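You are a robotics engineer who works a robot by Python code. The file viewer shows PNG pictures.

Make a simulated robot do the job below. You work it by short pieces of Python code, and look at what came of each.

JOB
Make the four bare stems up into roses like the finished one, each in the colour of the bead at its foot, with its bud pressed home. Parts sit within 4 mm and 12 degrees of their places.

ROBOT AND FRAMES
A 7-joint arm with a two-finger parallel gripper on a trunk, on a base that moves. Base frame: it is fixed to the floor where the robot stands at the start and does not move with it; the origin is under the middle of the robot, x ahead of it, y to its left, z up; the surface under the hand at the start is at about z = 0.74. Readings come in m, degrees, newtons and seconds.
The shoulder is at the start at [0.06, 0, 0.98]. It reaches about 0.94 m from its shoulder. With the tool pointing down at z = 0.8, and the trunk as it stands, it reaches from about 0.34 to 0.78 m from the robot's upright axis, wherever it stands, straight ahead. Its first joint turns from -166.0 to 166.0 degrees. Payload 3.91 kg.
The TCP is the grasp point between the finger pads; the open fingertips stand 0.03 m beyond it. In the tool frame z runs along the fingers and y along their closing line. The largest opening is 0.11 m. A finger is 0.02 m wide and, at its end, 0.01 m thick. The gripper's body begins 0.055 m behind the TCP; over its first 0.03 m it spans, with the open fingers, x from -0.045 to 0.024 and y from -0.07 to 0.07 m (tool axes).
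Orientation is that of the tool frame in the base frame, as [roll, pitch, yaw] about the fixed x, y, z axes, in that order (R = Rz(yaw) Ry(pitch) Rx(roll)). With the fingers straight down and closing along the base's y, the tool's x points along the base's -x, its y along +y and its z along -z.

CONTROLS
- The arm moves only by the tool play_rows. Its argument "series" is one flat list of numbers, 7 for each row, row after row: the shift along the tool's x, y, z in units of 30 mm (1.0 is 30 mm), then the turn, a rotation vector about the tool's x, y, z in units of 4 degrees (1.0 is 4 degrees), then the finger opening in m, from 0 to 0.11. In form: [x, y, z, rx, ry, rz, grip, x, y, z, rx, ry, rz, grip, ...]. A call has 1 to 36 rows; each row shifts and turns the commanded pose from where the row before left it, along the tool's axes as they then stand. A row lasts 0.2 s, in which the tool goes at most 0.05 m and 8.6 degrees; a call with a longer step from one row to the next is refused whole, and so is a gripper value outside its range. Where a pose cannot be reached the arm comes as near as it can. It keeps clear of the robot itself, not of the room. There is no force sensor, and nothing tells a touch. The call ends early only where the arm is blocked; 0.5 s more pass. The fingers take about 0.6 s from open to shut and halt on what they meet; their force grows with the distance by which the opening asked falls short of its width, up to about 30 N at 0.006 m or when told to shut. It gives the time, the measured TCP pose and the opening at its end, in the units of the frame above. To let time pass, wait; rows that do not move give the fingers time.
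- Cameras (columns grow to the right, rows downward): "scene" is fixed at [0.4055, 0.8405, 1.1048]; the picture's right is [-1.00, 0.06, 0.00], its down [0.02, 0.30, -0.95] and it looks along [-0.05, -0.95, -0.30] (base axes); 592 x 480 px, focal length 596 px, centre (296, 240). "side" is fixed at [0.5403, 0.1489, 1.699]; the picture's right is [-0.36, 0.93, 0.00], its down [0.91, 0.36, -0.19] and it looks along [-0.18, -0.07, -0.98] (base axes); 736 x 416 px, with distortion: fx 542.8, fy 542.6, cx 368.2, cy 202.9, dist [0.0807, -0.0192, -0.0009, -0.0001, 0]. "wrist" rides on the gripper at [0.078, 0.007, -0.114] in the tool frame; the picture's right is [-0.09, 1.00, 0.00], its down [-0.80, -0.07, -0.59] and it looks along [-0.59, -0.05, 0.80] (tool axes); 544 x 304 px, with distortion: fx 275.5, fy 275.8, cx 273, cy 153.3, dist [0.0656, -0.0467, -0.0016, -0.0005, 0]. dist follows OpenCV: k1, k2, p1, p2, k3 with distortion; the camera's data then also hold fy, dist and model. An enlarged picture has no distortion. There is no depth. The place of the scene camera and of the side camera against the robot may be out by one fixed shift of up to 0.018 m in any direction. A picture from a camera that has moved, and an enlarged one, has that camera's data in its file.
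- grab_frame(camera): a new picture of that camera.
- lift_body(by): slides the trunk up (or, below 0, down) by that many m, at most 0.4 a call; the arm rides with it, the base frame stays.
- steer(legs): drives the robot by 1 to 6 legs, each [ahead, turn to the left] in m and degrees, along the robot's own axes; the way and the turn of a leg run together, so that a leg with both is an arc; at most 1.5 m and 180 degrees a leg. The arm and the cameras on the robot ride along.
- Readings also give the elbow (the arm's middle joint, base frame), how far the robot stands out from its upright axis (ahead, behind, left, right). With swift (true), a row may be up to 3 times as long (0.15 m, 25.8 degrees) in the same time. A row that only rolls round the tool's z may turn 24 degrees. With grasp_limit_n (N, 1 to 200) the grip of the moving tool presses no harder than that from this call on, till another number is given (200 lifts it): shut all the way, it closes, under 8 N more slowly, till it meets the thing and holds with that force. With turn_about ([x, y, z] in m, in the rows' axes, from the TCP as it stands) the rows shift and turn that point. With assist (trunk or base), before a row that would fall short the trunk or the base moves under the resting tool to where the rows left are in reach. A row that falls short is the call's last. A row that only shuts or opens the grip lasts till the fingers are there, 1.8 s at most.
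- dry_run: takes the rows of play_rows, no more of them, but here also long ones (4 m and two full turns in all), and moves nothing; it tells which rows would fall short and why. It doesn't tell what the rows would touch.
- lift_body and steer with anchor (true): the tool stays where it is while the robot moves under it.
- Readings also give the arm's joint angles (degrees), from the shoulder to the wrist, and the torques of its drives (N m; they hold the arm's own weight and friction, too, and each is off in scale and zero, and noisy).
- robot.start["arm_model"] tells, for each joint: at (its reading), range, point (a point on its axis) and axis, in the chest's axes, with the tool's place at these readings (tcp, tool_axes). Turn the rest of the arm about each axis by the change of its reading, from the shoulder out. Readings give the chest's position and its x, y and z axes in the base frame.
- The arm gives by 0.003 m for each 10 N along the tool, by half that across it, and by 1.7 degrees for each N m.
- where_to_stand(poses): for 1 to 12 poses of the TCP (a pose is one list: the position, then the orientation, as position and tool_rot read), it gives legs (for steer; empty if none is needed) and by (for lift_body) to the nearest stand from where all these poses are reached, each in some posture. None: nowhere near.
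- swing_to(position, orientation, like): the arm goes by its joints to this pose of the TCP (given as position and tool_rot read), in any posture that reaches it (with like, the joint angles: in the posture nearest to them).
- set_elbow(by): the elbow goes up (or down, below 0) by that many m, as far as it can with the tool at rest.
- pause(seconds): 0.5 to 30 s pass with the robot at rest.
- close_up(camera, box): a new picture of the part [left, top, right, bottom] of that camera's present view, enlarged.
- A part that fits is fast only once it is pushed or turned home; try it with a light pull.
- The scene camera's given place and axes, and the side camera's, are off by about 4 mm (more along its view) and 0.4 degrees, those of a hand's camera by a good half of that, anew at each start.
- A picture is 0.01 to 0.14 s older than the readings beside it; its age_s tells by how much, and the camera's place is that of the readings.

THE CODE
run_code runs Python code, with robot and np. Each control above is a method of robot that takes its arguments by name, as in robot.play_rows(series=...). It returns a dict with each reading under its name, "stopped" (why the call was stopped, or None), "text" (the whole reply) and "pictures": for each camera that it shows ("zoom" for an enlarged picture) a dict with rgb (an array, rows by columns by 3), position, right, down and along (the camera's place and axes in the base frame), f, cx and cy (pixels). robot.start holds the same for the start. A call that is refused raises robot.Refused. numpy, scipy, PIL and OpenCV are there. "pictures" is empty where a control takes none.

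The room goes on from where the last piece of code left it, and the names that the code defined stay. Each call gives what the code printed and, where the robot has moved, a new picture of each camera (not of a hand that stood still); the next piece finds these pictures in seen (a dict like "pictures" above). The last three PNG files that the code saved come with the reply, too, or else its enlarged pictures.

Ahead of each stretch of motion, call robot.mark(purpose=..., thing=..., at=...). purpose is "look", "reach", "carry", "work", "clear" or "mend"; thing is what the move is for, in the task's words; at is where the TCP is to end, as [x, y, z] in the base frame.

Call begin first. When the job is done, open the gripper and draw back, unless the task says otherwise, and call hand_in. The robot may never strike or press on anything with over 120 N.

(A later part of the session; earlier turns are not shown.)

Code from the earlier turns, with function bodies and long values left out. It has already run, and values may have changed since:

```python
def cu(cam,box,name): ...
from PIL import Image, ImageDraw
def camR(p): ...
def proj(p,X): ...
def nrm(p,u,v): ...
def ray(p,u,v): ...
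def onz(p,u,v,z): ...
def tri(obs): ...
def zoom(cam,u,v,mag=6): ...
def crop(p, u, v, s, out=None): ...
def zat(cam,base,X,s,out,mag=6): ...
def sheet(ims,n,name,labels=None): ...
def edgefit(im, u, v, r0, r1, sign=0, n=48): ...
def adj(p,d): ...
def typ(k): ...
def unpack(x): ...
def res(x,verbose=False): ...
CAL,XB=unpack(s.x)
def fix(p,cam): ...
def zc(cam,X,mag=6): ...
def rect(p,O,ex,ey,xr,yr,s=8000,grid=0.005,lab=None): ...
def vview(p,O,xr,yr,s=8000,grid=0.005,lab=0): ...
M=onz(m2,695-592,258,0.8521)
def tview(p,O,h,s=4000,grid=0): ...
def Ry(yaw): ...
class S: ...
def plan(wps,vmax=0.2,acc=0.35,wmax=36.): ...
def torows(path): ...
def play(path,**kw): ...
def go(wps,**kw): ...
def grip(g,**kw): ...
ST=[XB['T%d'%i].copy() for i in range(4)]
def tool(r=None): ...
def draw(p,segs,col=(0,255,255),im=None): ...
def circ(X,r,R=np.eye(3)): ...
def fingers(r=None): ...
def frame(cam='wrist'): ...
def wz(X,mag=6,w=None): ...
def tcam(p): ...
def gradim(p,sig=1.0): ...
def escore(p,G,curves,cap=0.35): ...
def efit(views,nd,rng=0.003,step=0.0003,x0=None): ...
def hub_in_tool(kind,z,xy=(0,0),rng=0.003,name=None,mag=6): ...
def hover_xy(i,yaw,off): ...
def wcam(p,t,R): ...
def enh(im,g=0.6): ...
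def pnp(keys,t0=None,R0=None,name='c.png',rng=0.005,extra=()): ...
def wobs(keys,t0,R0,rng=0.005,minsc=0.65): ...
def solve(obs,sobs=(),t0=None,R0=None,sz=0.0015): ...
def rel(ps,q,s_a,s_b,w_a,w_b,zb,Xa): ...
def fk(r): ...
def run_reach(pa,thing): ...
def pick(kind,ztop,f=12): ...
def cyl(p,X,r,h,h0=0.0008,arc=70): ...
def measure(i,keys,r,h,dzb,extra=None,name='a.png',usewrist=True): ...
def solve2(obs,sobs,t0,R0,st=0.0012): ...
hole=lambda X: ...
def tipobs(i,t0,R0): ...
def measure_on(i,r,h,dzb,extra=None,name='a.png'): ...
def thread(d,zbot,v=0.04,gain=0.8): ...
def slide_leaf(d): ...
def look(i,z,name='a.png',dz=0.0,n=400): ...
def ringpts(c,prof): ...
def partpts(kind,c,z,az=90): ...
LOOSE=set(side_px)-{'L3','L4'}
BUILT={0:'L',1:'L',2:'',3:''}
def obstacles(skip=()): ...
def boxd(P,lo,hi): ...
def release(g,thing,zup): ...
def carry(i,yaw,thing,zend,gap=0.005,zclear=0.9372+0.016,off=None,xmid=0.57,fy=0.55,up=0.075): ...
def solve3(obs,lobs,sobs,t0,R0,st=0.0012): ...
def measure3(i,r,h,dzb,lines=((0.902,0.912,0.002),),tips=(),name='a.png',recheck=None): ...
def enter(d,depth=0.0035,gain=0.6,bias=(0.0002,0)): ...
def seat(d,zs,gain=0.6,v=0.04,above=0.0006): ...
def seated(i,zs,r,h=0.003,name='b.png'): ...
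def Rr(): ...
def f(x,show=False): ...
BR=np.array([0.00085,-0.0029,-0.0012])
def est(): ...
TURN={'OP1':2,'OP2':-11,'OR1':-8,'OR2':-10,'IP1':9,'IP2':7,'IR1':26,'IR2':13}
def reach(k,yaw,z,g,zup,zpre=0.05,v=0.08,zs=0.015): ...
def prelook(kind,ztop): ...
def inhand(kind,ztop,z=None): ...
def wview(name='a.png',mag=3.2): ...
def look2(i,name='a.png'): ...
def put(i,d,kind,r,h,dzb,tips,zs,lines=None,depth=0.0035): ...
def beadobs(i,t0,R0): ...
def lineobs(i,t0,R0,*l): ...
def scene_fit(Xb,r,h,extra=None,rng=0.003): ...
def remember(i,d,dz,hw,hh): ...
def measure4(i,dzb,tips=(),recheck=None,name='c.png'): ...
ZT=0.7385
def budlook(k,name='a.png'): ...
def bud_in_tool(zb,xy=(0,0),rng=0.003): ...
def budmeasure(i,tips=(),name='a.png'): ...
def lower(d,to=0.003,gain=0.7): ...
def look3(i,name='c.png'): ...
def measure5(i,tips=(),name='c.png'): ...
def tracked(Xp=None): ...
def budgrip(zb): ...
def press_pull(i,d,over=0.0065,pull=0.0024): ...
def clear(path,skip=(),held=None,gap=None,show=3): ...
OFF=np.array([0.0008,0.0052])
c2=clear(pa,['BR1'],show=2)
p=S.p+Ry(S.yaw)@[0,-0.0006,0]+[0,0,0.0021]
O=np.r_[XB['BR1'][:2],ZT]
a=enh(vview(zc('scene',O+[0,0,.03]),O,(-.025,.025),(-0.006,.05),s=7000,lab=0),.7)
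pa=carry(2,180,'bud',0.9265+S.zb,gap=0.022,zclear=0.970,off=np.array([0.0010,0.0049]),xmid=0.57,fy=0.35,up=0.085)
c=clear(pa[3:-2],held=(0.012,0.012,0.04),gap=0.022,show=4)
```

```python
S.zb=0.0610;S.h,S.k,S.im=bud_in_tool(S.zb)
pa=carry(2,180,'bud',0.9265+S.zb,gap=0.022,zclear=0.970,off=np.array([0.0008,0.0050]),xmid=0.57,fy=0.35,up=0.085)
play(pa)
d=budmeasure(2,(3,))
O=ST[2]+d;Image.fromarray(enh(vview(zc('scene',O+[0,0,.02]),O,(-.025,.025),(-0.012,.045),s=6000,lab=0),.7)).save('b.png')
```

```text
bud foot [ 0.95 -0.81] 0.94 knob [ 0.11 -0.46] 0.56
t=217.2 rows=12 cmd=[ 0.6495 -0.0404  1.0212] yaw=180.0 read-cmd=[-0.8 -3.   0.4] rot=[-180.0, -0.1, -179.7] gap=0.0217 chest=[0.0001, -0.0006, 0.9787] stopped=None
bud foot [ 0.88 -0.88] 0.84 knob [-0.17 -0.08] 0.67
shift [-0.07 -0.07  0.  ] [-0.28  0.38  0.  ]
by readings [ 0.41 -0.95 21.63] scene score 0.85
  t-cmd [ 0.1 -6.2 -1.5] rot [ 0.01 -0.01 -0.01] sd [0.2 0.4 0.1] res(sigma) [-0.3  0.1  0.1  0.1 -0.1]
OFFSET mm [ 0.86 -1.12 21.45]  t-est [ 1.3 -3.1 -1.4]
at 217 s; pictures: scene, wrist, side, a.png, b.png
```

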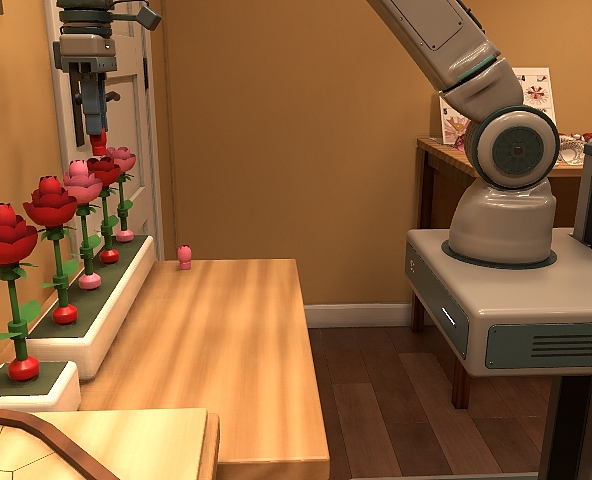

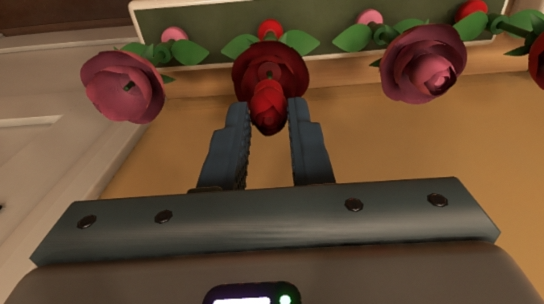

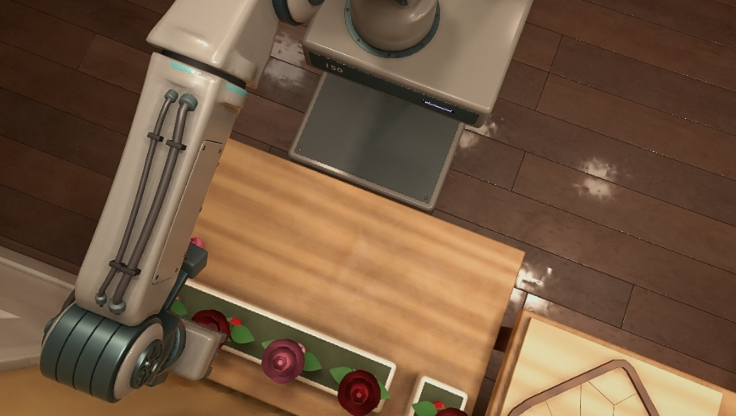

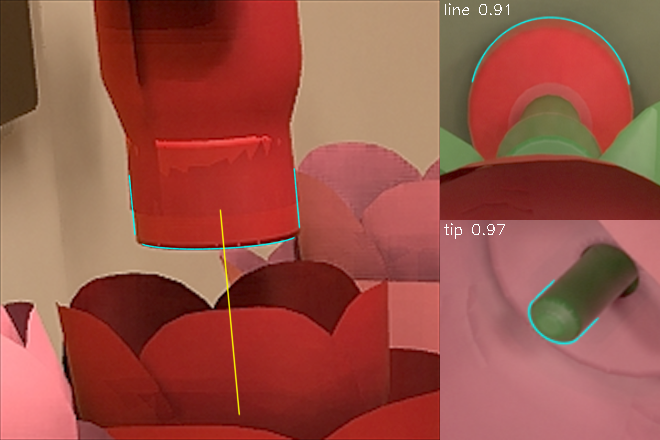

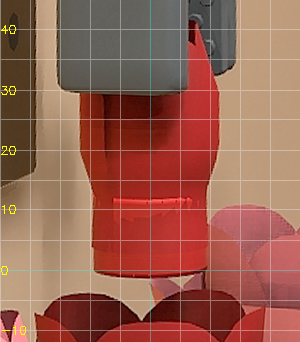

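```python
remember(2,d,0.036,0.02,0.009)
lower(d,to=0.003,gain=0.65);d=measure5(2,(3,))
```

```text
t=218.0 rows=3 cmd=[ 0.649  -0.0397  1.0028] yaw=180.0 read-cmd=[-2.6 -2.6 -0.2] rot=[180.0, 0.0, 179.8] gap=0.0217 chest=[0.0001, -0.0007, 0.9787] stopped=None
track 0.69 [ 0.48 -0.34  3.44]
  t-cmd [-0.  -5.2 -0.9] rot [ 0.02 -0.01 -0.06] sd [0.2 0.4 0.1] res(sigma) [-0.4 -0.5  0.   0.4  0. ]
OFFSET mm [0.18 0.56 3.59] 1 1 torques [-0.21, -20.18, 0.27, -7.5, -0.08, -0.11, 0.17]
at 218 s; pictures: scene, wrist, side, c.png
```

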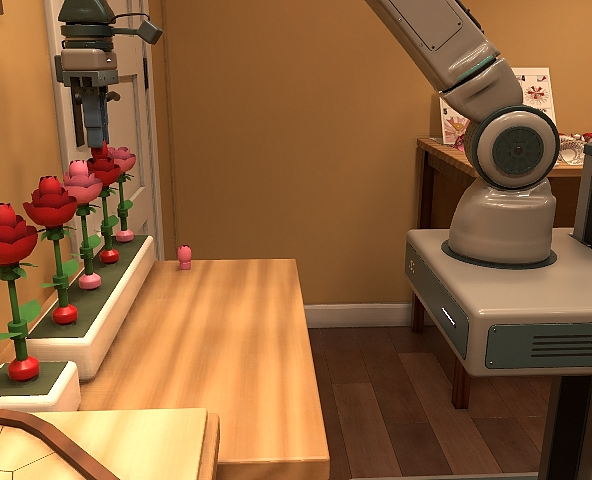

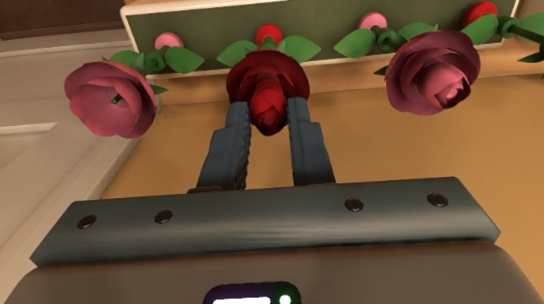

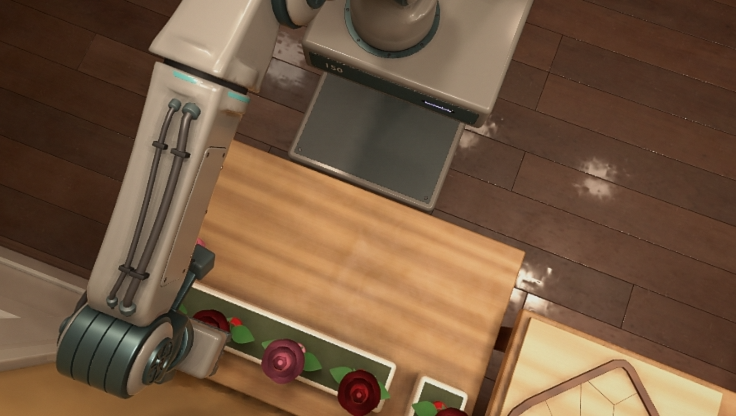

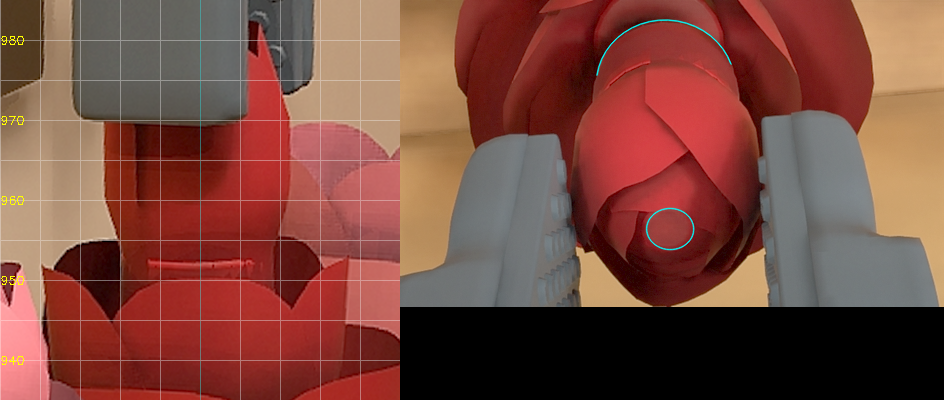

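```python
remember(2,d,0.036,0.02,0.009);S.ez=(ST[2][2]+d[2])-S.p[2]
enter(d,depth=0.004,gain=0.6,bias=(0.0,0));d=measure5(2,(3,))
```

```text
t=218.9 rows=3 cmd=[ 0.6489 -0.04    0.9952] yaw=180.0 read-cmd=[-2.  -2.4  0.2] rot=[180.0, 0.0, 179.8] gap=0.0217 chest=[0.0002, -0.0006, 0.9787] stopped=None
track 0.85 [ 0.17  0.25 -4.34]
  t-cmd [ 0.  -5.5 -1.3] rot [-0.01 -0.   -0.04] sd [0.2 0.4 0.2] res(sigma) [ 0.1 -0.6 -0.1  0.3  0.1]
OFFSET mm [ 0.2   0.01 -4.4 ] 1 1 torques [-0.12, -19.63, 0.19, -7.54, -0.11, -0.09, 0.19]
at 219 s; pictures: scene, wrist, side, c.png
```

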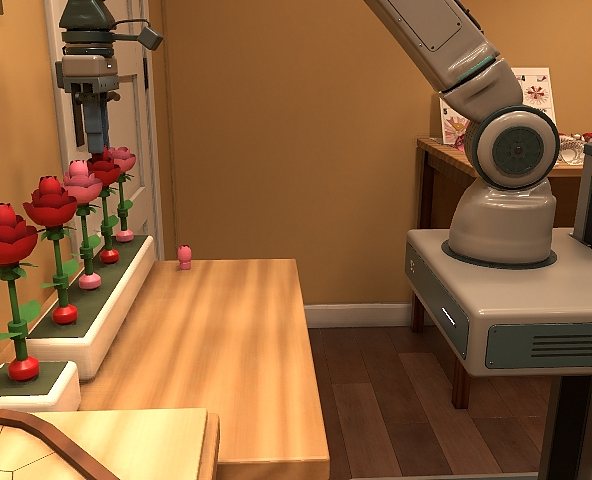

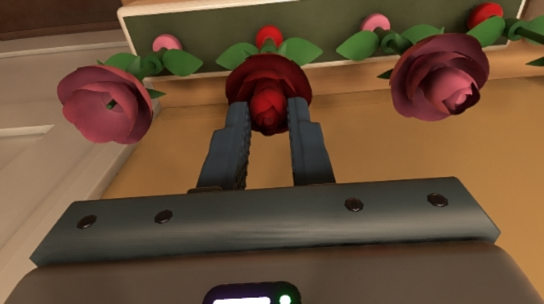

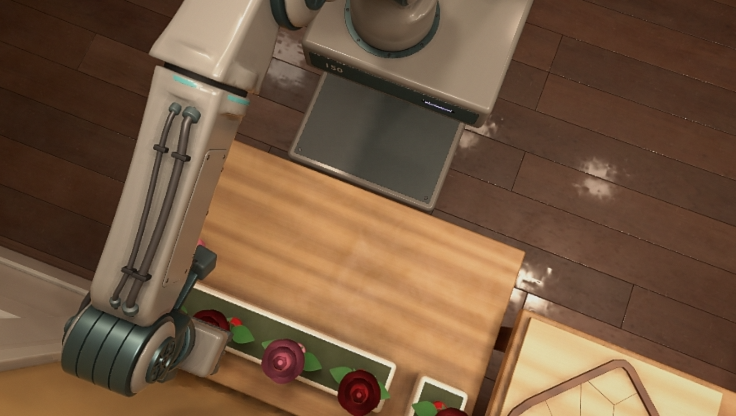

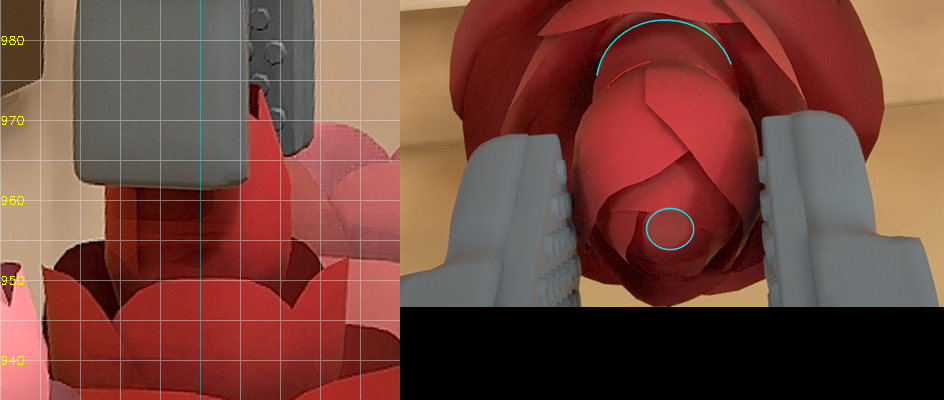

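```python
d=press_pull(2,d)
```

```text
t=220.1 rows=5 cmd=[ 0.6488 -0.04    0.9821] yaw=180.0 read-cmd=[-1.7 -2.9  6.8] rot=[179.9, 0.2, 179.8] gap=0.0217 chest=[-0.0012, 0.001, 0.9796] stopped=None
track 0.93 [ -0.06  -0.04 -10.49]
  t-cmd [-0.4 -5.6  5.6] rot [-0.01  0.    0.  ] sd [0.2 0.4 0.2] res(sigma) [-0.   0.  -0.1]
OFFSET mm [  0.    -0.29 -10.53] 0 1 torques [-1.44, -12.06, 0.25, -3.22, 0.17, -0.1, 0.19]
pressed: foot 0.9267 lag mm 6.7
t=221.1 rows=4 cmd=[ 0.6488 -0.04    0.9912] yaw=180.0 read-cmd=[-1.7 -3.  -2.4] rot=[-180.0, 0.0, 179.8] gap=0.0217 chest=[-0.0006, -0.0003, 0.9786] stopped=None
track 0.92 [ -0.1   -0.05 -10.47]
  t-cmd [ 0.  -6.  -3.6] rot [ 0.   -0.01  0.  ] sd [0.2 0.4 0.2] res(sigma) [ 0.   0.1 -0. ]
OFFSET mm [  0.04  -0.59 -10.57] 0 1 torques [-0.1, -21.95, 1.01, -8.24, 0.13, 0.42, 0.12]
pulled: rise mm -0.04 lag mm -2.4
at 221 s; pictures: scene, wrist, side, b.png, c.png
```

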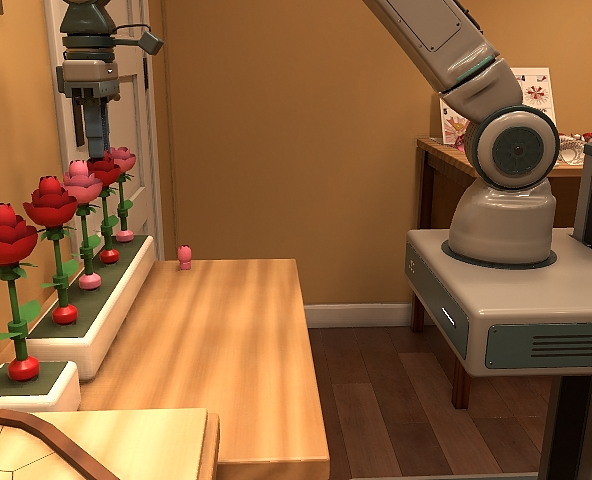

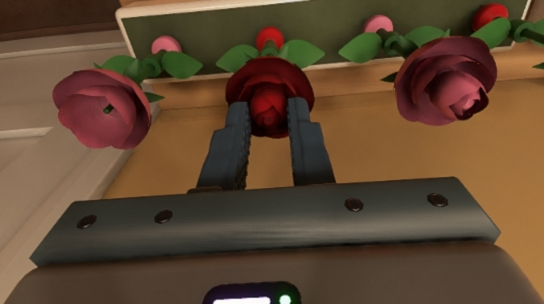

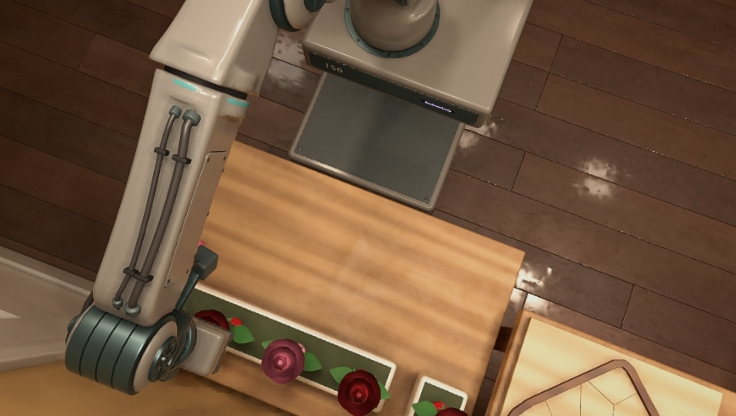

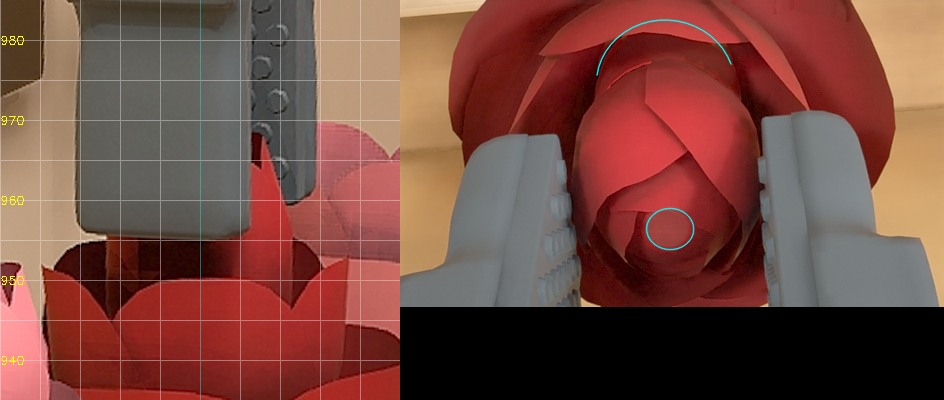

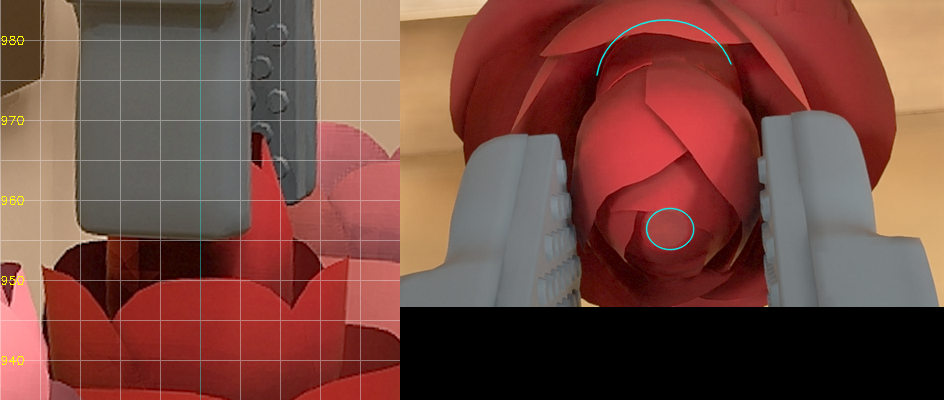

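```python
BUILT[2]='LCOIB';OFF=np.array([0.0005,0.0053])
release(0.036,'bud',1.02)
pa=plan(reach('BP1',180-TURN['BP1'],0.8002,0.036,S.p[2]+0.04,zpre=0.14,v=0.06,zs=0.02));c=clear(pa,['BP1',('S',2)],show=4);c2=clear(pa,['BP1'],show=2)
assert c>0.007 and c2>0.002
run_reach(pa,'bud');LOOSE.discard('BP1');budlook('BP1')
```

```text
t=221.8 rows=1 cmd=[ 0.6488 -0.04    0.9912] yaw=180.0 read-cmd=[-2.4 -1.4  0.5] rot=[-180.0, 0.0, 179.8] gap=0.0357 chest=[-0.0008, -0.0002, 0.9789] stopped=None
clear [(('S3', 'wrist'), 9.7, 14.0), (('S3', 'body'), 23.0, 11.75), (('S3', 'finger'), 24.7, 5.0), (('planter', 'finger'), 35.8, 14.0)]
clear [(('S2', 'finger'), 6.0, 0.0), (('S3', 'wrist'), 9.7, 14.0)]
t=225.0 rows=14 cmd=[ 0.5518 -0.1659  0.8002] yaw=194.0 read-cmd=[-2.1 -2.   3. ] rot=[-180.0, 0.0, -165.8] gap=0.0357 chest=[-0.001, -0.0002, 0.9788] stopped=None
TCP above table 0.0627 est-cmd [-3.  -2.5  2.2]
at 225 s; pictures: scene, wrist, side, a.png
```

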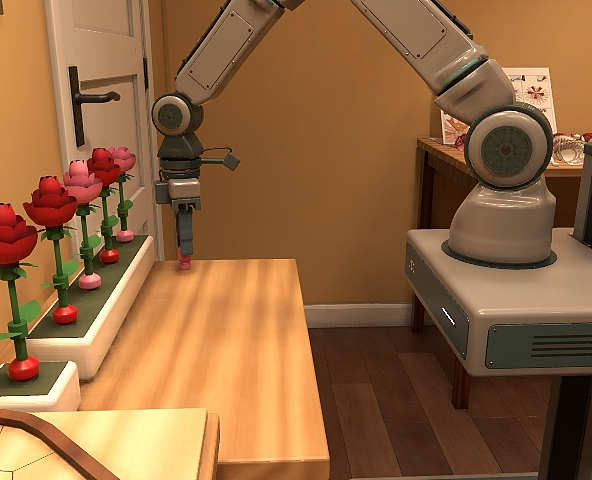

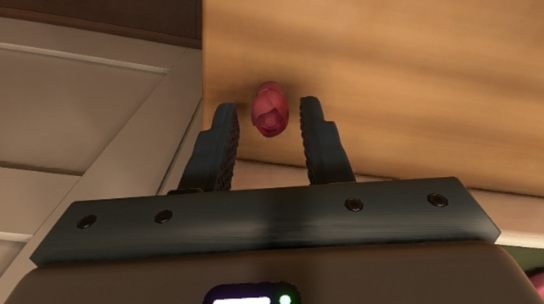

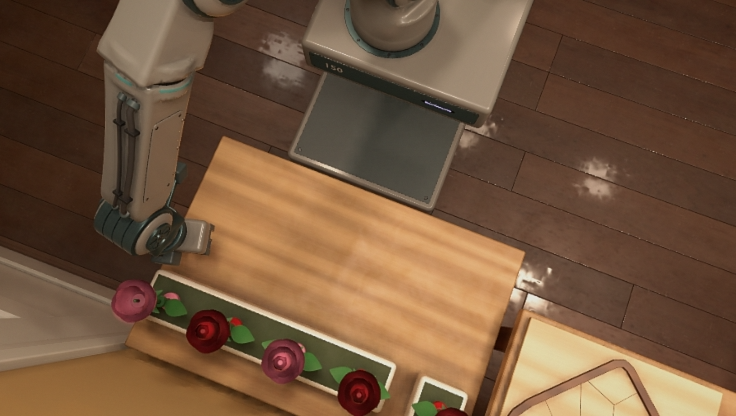

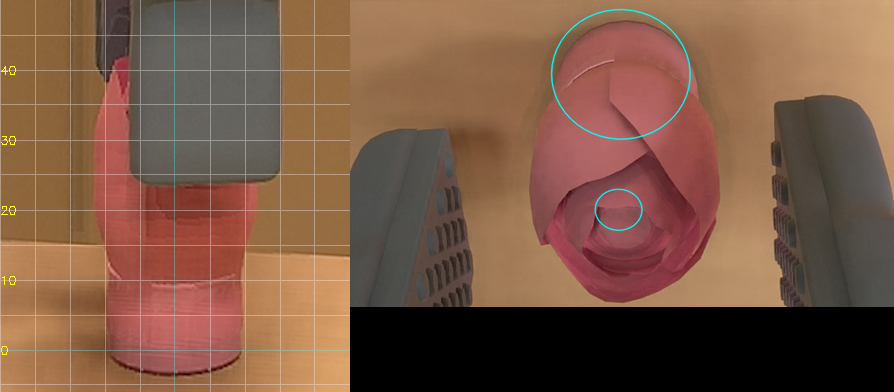

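```python
p=S.p+Ry(S.yaw)@[-0.0005,0.0006,0]+[0,0,-0.0011];play([np.r_[p,S.yaw,0.032],np.r_[p,S.yaw,0.029]])
grip(0.0,grasp_limit_n=30);assert 0.0205<S.r['finger_gap']<0.024
O=np.r_[XB['BP1'][:2],ZT];a=enh(vview(zc('scene',O+[0,0,.03]),O,(-.025,.025),(-0.006,.05),s=7000,lab=0),.7)
S.zb=0.0610;S.h,S.k,S.im=bud_in_tool(S.zb);print(est()[2]+BR[2]-ZT)
Image.fromarray(np.hstack([a,np.pad(S.im,((0,a.shape[0]-307),(0,0),(0,0)))])).save('c.png')
pa=carry(3,180,'bud',0.9265+S.zb,gap=0.022,zclear=0.970,off=np.array([0.0008,0.0054]),xmid=0.56,fy=0.35,up=0.085);c=clear(pa[:-2],held=(0.012,0.012,0.04),gap=0.022,show=4);assert c>0.006
play(pa)
d=budmeasure(3,())
O=ST[3]+d;Image.fromarray(enh(vview(zc('scene',O+[0,0,.02]),O,(-.025,.025),(-0.012,.045),s=6000,lab=0),.7)).save('b.png')
```

```text
t=225.5 rows=2 cmd=[ 0.5522 -0.1652  0.7991] yaw=194.0 read-cmd=[-2.1 -1.6  2.8] rot=[-180.0, 0.0, -165.8] gap=0.0289 chest=[-0.0008, -0.0002, 0.9788] stopped=None
t=226.1 rows=1 cmd=[ 0.5522 -0.1652  0.7991] yaw=194.0 read-cmd=[-2.1 -1.7  3. ] rot=[-180.0, 0.0, -165.8] gap=0.0218 chest=[-0.001, -0.0002, 0.9788] stopped=None
bud foot [-0.23 -0.88] 0.81 knob [-0.92 -0.03] 0.43
0.06106615799187176
clear [(('S3', 'wrist'), 8.7, 0.0), (('S3', 'held'), 17.8, 9.5), (('S3', 'body'), 21.9, 3.75), (('planter', 'finger'), 37.1, 0.0)]
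t=228.9 rows=12 cmd=[ 0.6484 -0.1481  1.0212] yaw=180.0 read-cmd=[-2.1 -1.4  2.1] rot=[-179.8, -0.2, -179.7] gap=0.0218 chest=[0.0004, 0.0008, 0.9801] stopped=None
bud foot [-0.11 -0.87] 0.79 knob [-0.94 -0.01] 0.6
shift [0.12 0.   0.  ] [-0.02  0.02  0.  ]
by readings [-0.2   0.95 23.22] scene score 0.77
  t-cmd [-0.9 -4.9 -0.3] rot [-0.01  0.   -0.  ] sd [0.2 0.4 0.1] res(sigma) [-0.  -0.  -0.1]
OFFSET mm [-0.41  0.52 22.62]  t-est [ 0.6 -3.3 -1.8]
at 229 s; pictures: scene, wrist, side, c.png, a.png, b.png
```

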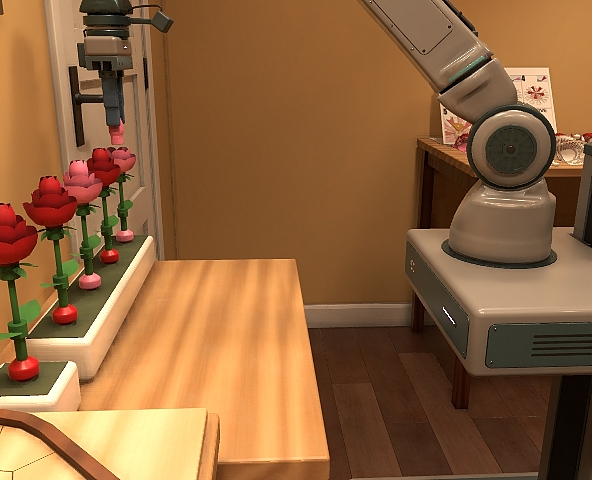

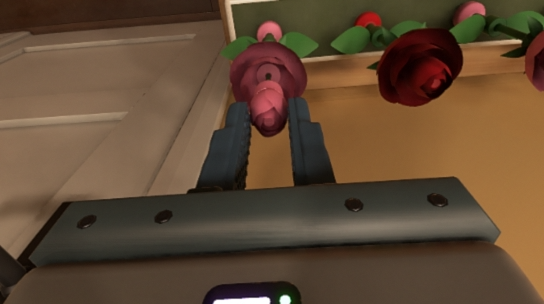

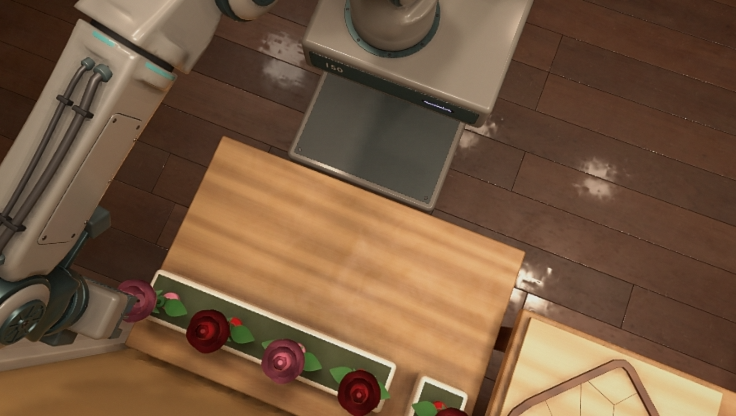

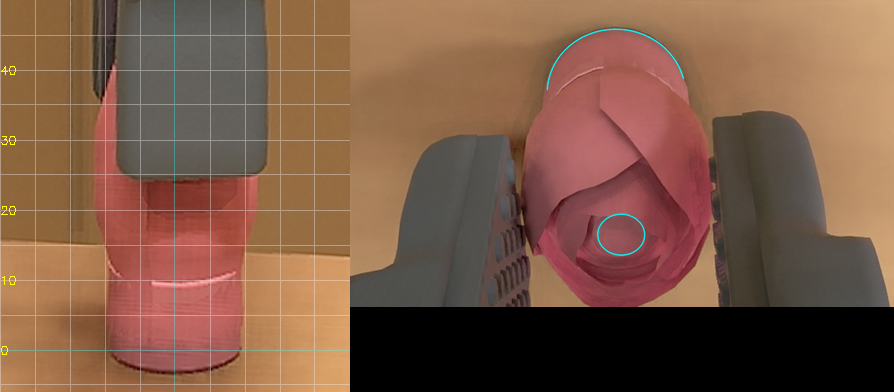

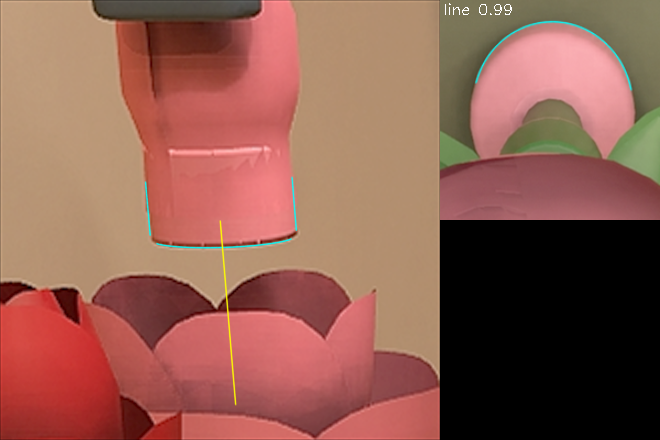

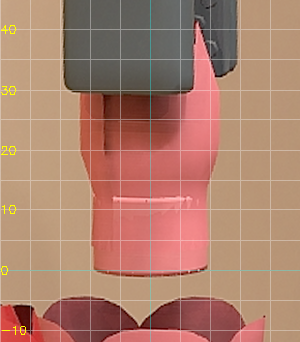

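```python
d2=measure3(3,0.0095,0.008,0.0,lines=(('bead',),(0.9268,0.9305,0.002)),name='a.png')
d=(d+d2)/2 if np.linalg.norm(d-d2)<0.0008 else d
remember(3,d,0.036,0.02,0.009)
lower(d,to=0.003,gain=0.65);d=measure5(3,())
```

```text
by readings [-0.2   0.95 23.22] scene score 0.77
  t-cmd [-0.9 -4.8 -0.3] rot [-0.03  0.01 -0.  ] sd [0.2 0.2 0.1] res(sigma) [-0.1  0.1 -0.  -0.1]
OFFSET mm [-0.41  0.57 22.62]  t-est [ 0.6 -3.2 -1.8]
t=229.9 rows=3 cmd=[ 0.6486 -0.1484  1.0016] yaw=180.0 read-cmd=[-2.3 -2.6  0.7] rot=[-179.8, -0.2, -179.7] gap=0.0218 chest=[0.0004, 0.0006, 0.98] stopped=None
track 0.84 [-0.39  0.13  2.44]
  t-cmd [-1.  -5.5 -1. ] rot [-0.01 -0.    0.  ] sd [0.2 0.4 0.1] res(sigma) [-0.  0. -0.]
OFFSET mm [-0.24 -0.54  2.34] 0 1 torques [0.37, -20.93, 0.11, -7.64, -0.05, -0.12, 0.12]
at 230 s; pictures: scene, wrist, side, a.png, c.png
```

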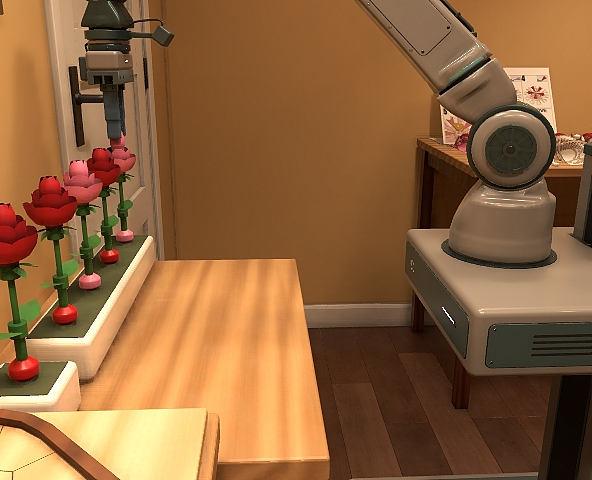

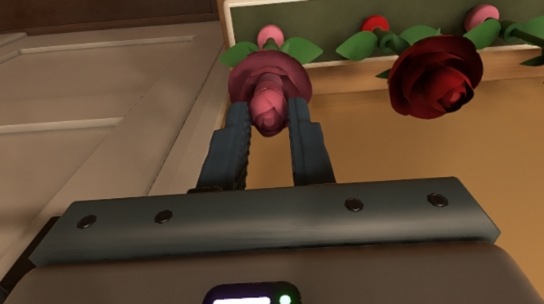

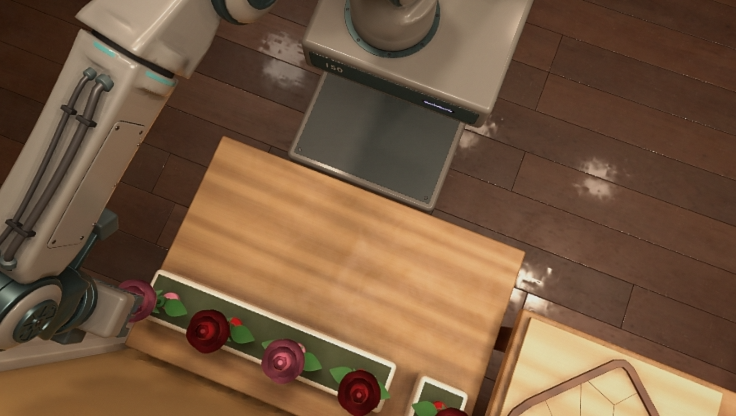

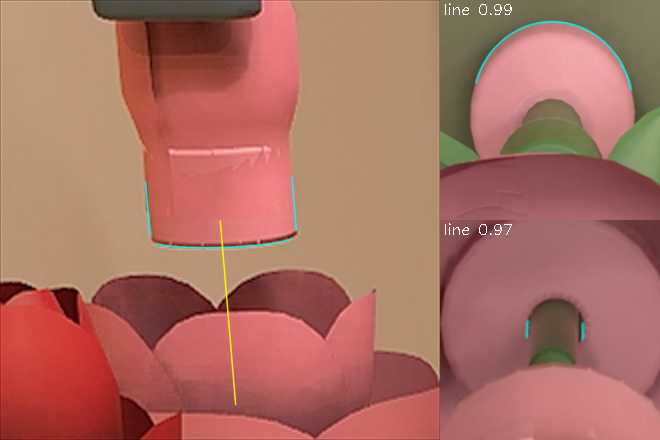

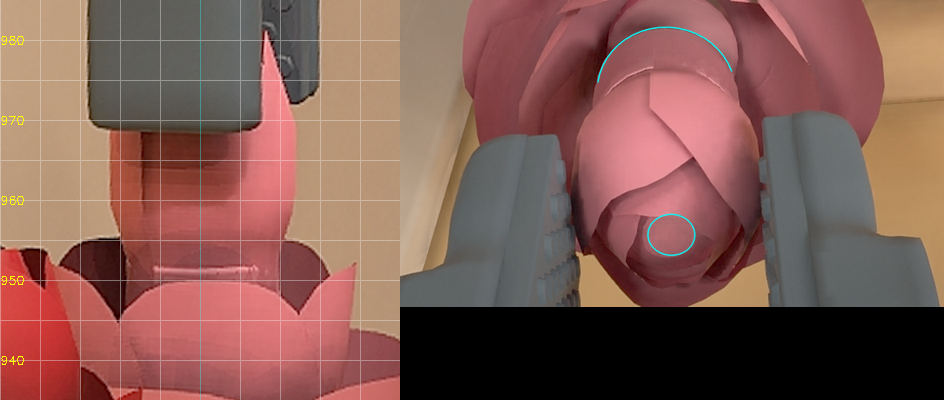

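```python
remember(3,d,0.036,0.02,0.009);S.ez=(ST[3][2]+d[2])-S.p[2]
enter(d,depth=0.004,gain=0.6,bias=(0.0,0));d=measure5(3,())
```

```text
t=230.9 rows=3 cmd=[ 0.6488 -0.1481  0.9952] yaw=180.0 read-cmd=[-3.2 -1.3  1. ] rot=[-179.8, -0.2, -179.7] gap=0.0218 chest=[0.0004, 0.0006, 0.98] stopped=None
track 0.93 [ 0.06 -0.18 -4.18]
  t-cmd [-0.9 -4.7 -1.1] rot [-0.01 -0.    0.  ] sd [0.2 0.4 0.2] res(sigma) [-0.   0.  -0.1]
OFFSET mm [-0.1   0.46 -4.07] 0 1 torques [-0.15, -20.57, -0.05, -7.84, -0.15, 0.03, 0.18]
at 231 s; pictures: scene, wrist, side, c.png
```

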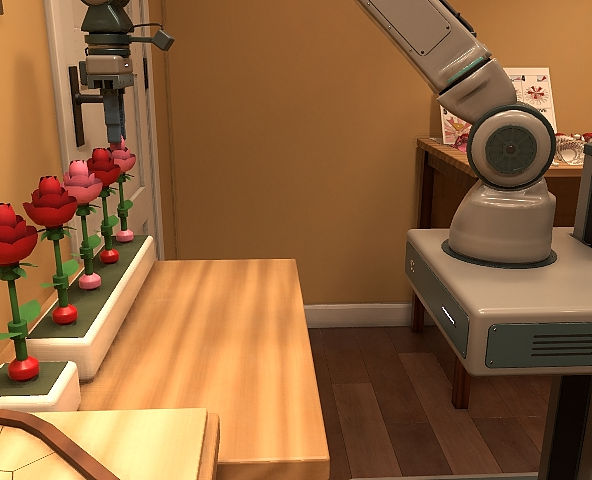

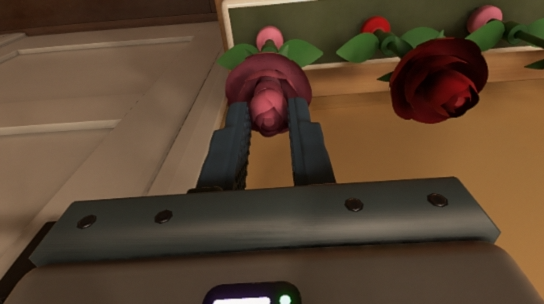

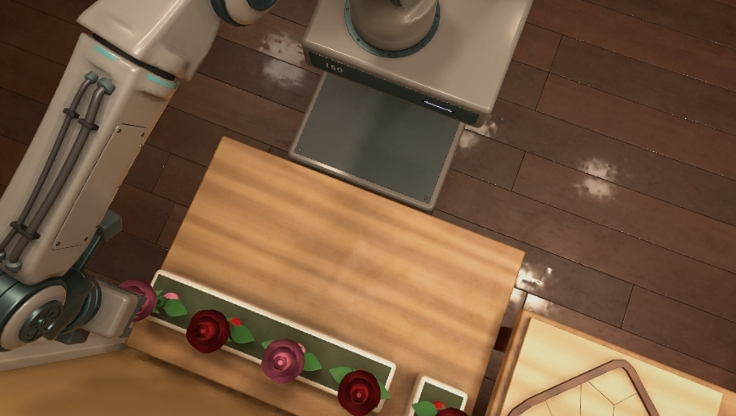

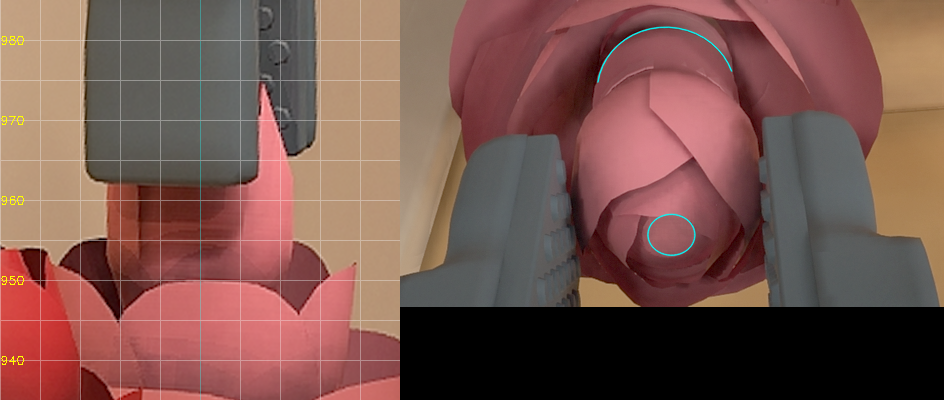

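```python
d=press_pull(3,d)
```

```text
t=232.1 rows=5 cmd=[ 0.6488 -0.1483  0.982 ] yaw=180.0 read-cmd=[-2.3 -1.   6.6] rot=[-179.8, 0.1, -179.8] gap=0.0218 chest=[-0.0001, 0.0007, 0.9802] stopped=None
track 0.97 [ -0.04   0.23 -10.69]
  t-cmd [-1.4 -5.5  5.4] rot [-0.02  0.   -0.  ] sd [0.2 0.4 0.2] res(sigma) [-0. -0. -0.]
OFFSET mm [  0.1   -0.34 -10.78] 0 1 torques [-0.19, -13.34, -0.59, -2.65, -0.27, 0.48, 0.18]
pressed: foot 0.9265 lag mm 6.5
t=233.0 rows=4 cmd=[ 0.6488 -0.1483  0.9909] yaw=180.0 read-cmd=[-2.3 -1.4 -2.3] rot=[-179.9, 0.0, -179.9] gap=0.0218 chest=[0.0009, 0.0005, 0.9798] stopped=None
track 0.96 [ -0.19   0.2  -10.68]
  t-cmd [-1.1 -6.1 -3.5] rot [-0.01  0.   -0.  ] sd [0.2 0.4 0.2] res(sigma) [-0. -0.  0.]
OFFSET mm [  0.05  -0.8  -10.86] 0 1 torques [0.03, -24.48, 0.0, -8.95, -0.21, 0.55, 0.12]
pulled: rise mm -0.07 lag mm -2.5
at 233 s; pictures: scene, wrist, side, b.png, c.png
```

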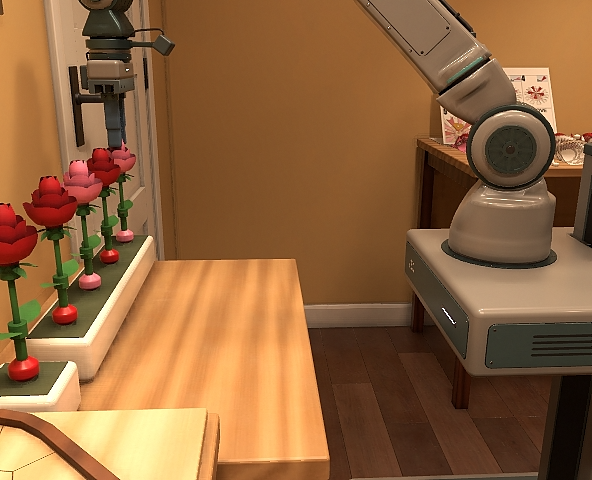

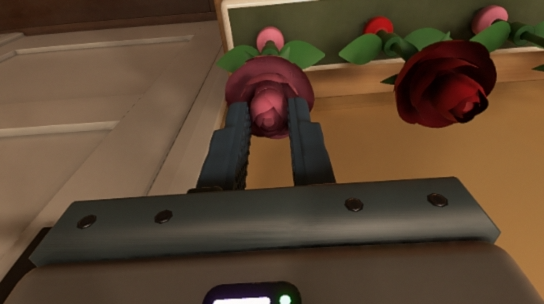

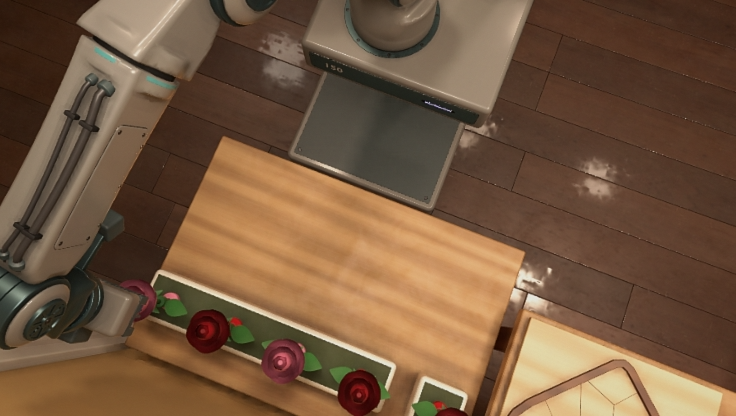

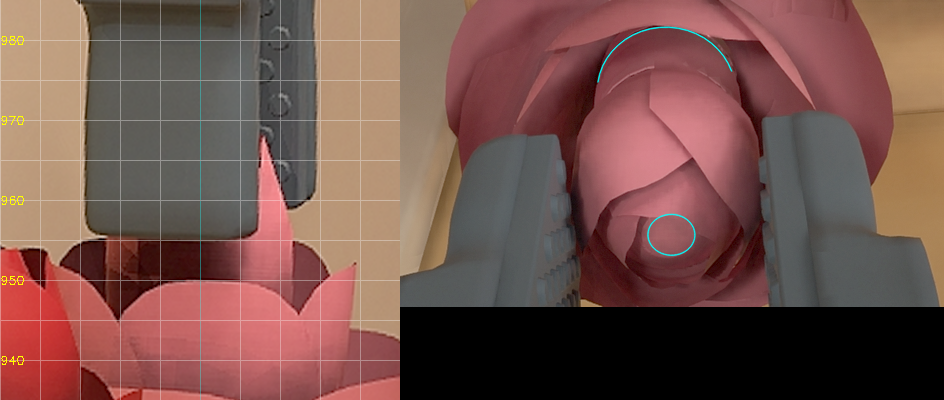

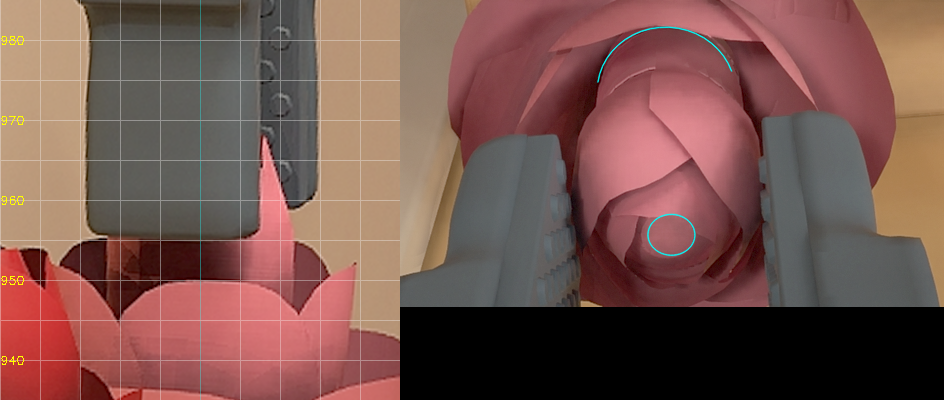

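```python
BUILT[3]='LCOIB'
robot.mark(purpose='clear',thing='bud',at=[0.50,-0.11,1.06]);grip(0.040)
pa=plan([dict(p=[*S.p[:2],S.p[2]+0.055],r=0.035,g=0.055),dict(p=[0.50,-0.11,1.06],g=0.10)]);c=clear(pa);assert c>0.003
play(pa)
ims=[];lo=[]
for c in [M]+ST:
    O=np.r_[c[:2],0.9]
    ims.append(enh(vview(zc('scene',O+[0,0,.03],5),O,(-.032,.032),(-0.01,.075),s=4400,lab=0.9),.7))
    lo.append(enh(vview(zc('scene',O-[0,0,.065],6),O,(-.032,.032),(-0.105,-.035),s=4400,lab=0.9),.7))
Image.fromarray(np.vstack([np.hstack(ims),np.hstack(lo)])).save('a.png')
p=fix(zoom('side',270,350,2.2),'side');Image.fromarray(enh(p['rgb'],.75)).save('b.png')
```

```text
t=233.6 rows=1 cmd=[ 0.6488 -0.1483  0.9909] yaw=180.0 read-cmd=[-3.2 -2.5  1.6] rot=[-179.9, 0.1, -179.9] gap=0.0397 chest=[0.0003, 0.0006, 0.9801] stopped=None
clear [(('S3', 'finger'), 5.7, 0.0), (('S2', 'finger'), 52.6, 0.0), (('S3', 'body'), 77.7, 0.0)]
t=236.5 rows=9 cmd=[ 0.5  -0.11  1.06] yaw=180.0 read-cmd=[-1.8 -1.4  0.2] rot=[-179.8, -0.3, 179.9] gap=0.1003 chest=[0.0003, 0.0006, 0.98] stopped=None
at 237 s; pictures: scene, wrist, side, a.png, b.png
```

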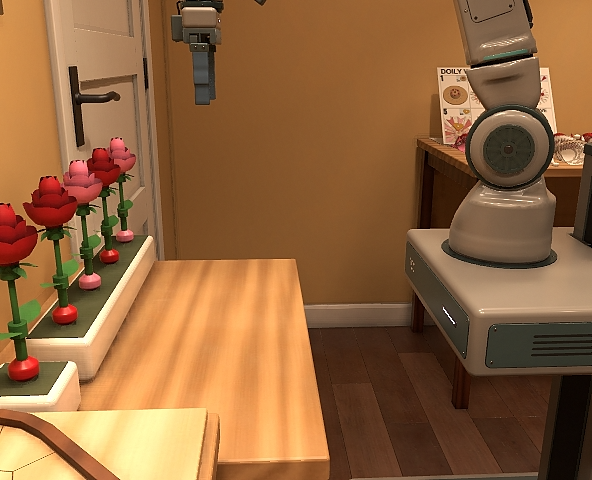

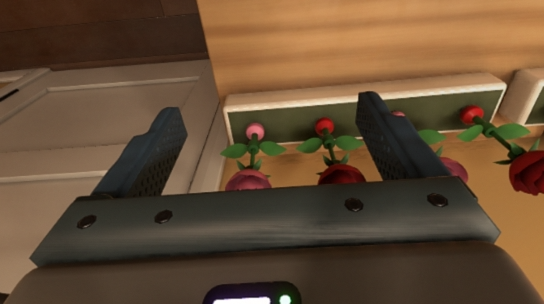

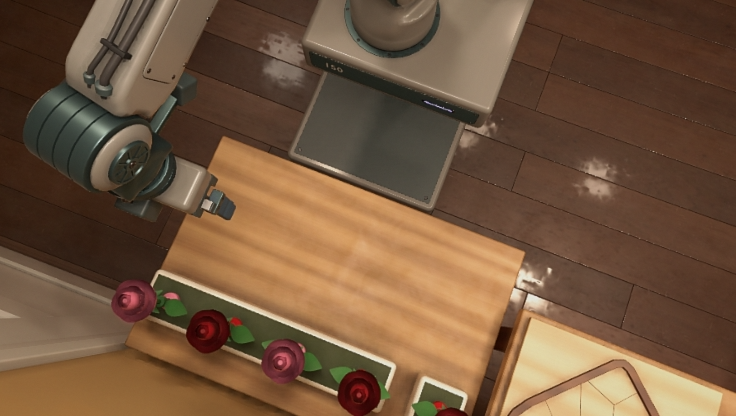

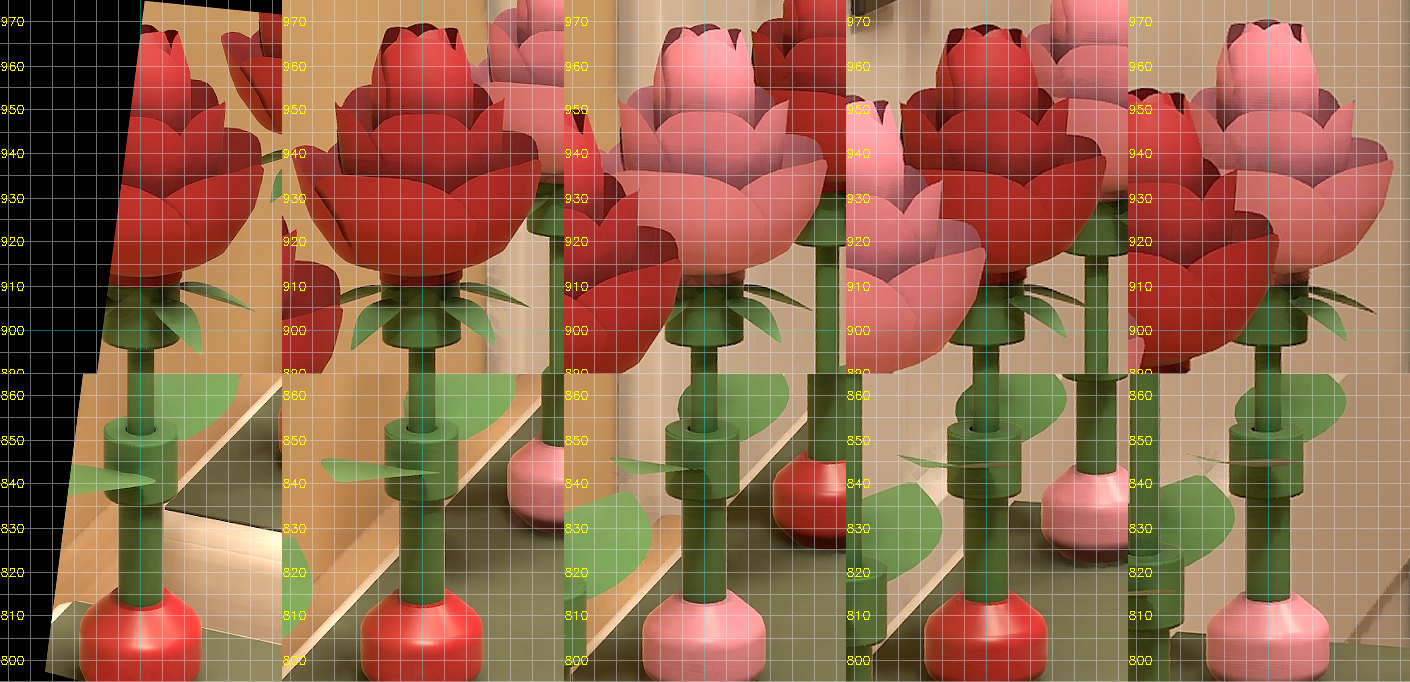

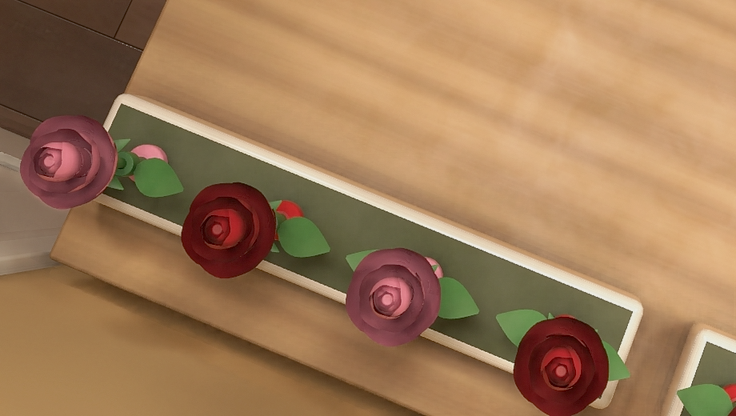

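```python
ims=[]
for c in [M]+ST:
    O=np.r_[c[:2],0.96]
    ims.append(enh(vview(zc('scene',O,6),O,(-.014,.014),(-0.016,.014),s=16000,grid=0.002,lab=0.96),.7))
sheet(ims[1:],2,'a.png',['0','1','2','3']);Image.fromarray(ims[0]).save('b.png')
```

```text
at 237 s; pictures: a.png, b.png
```

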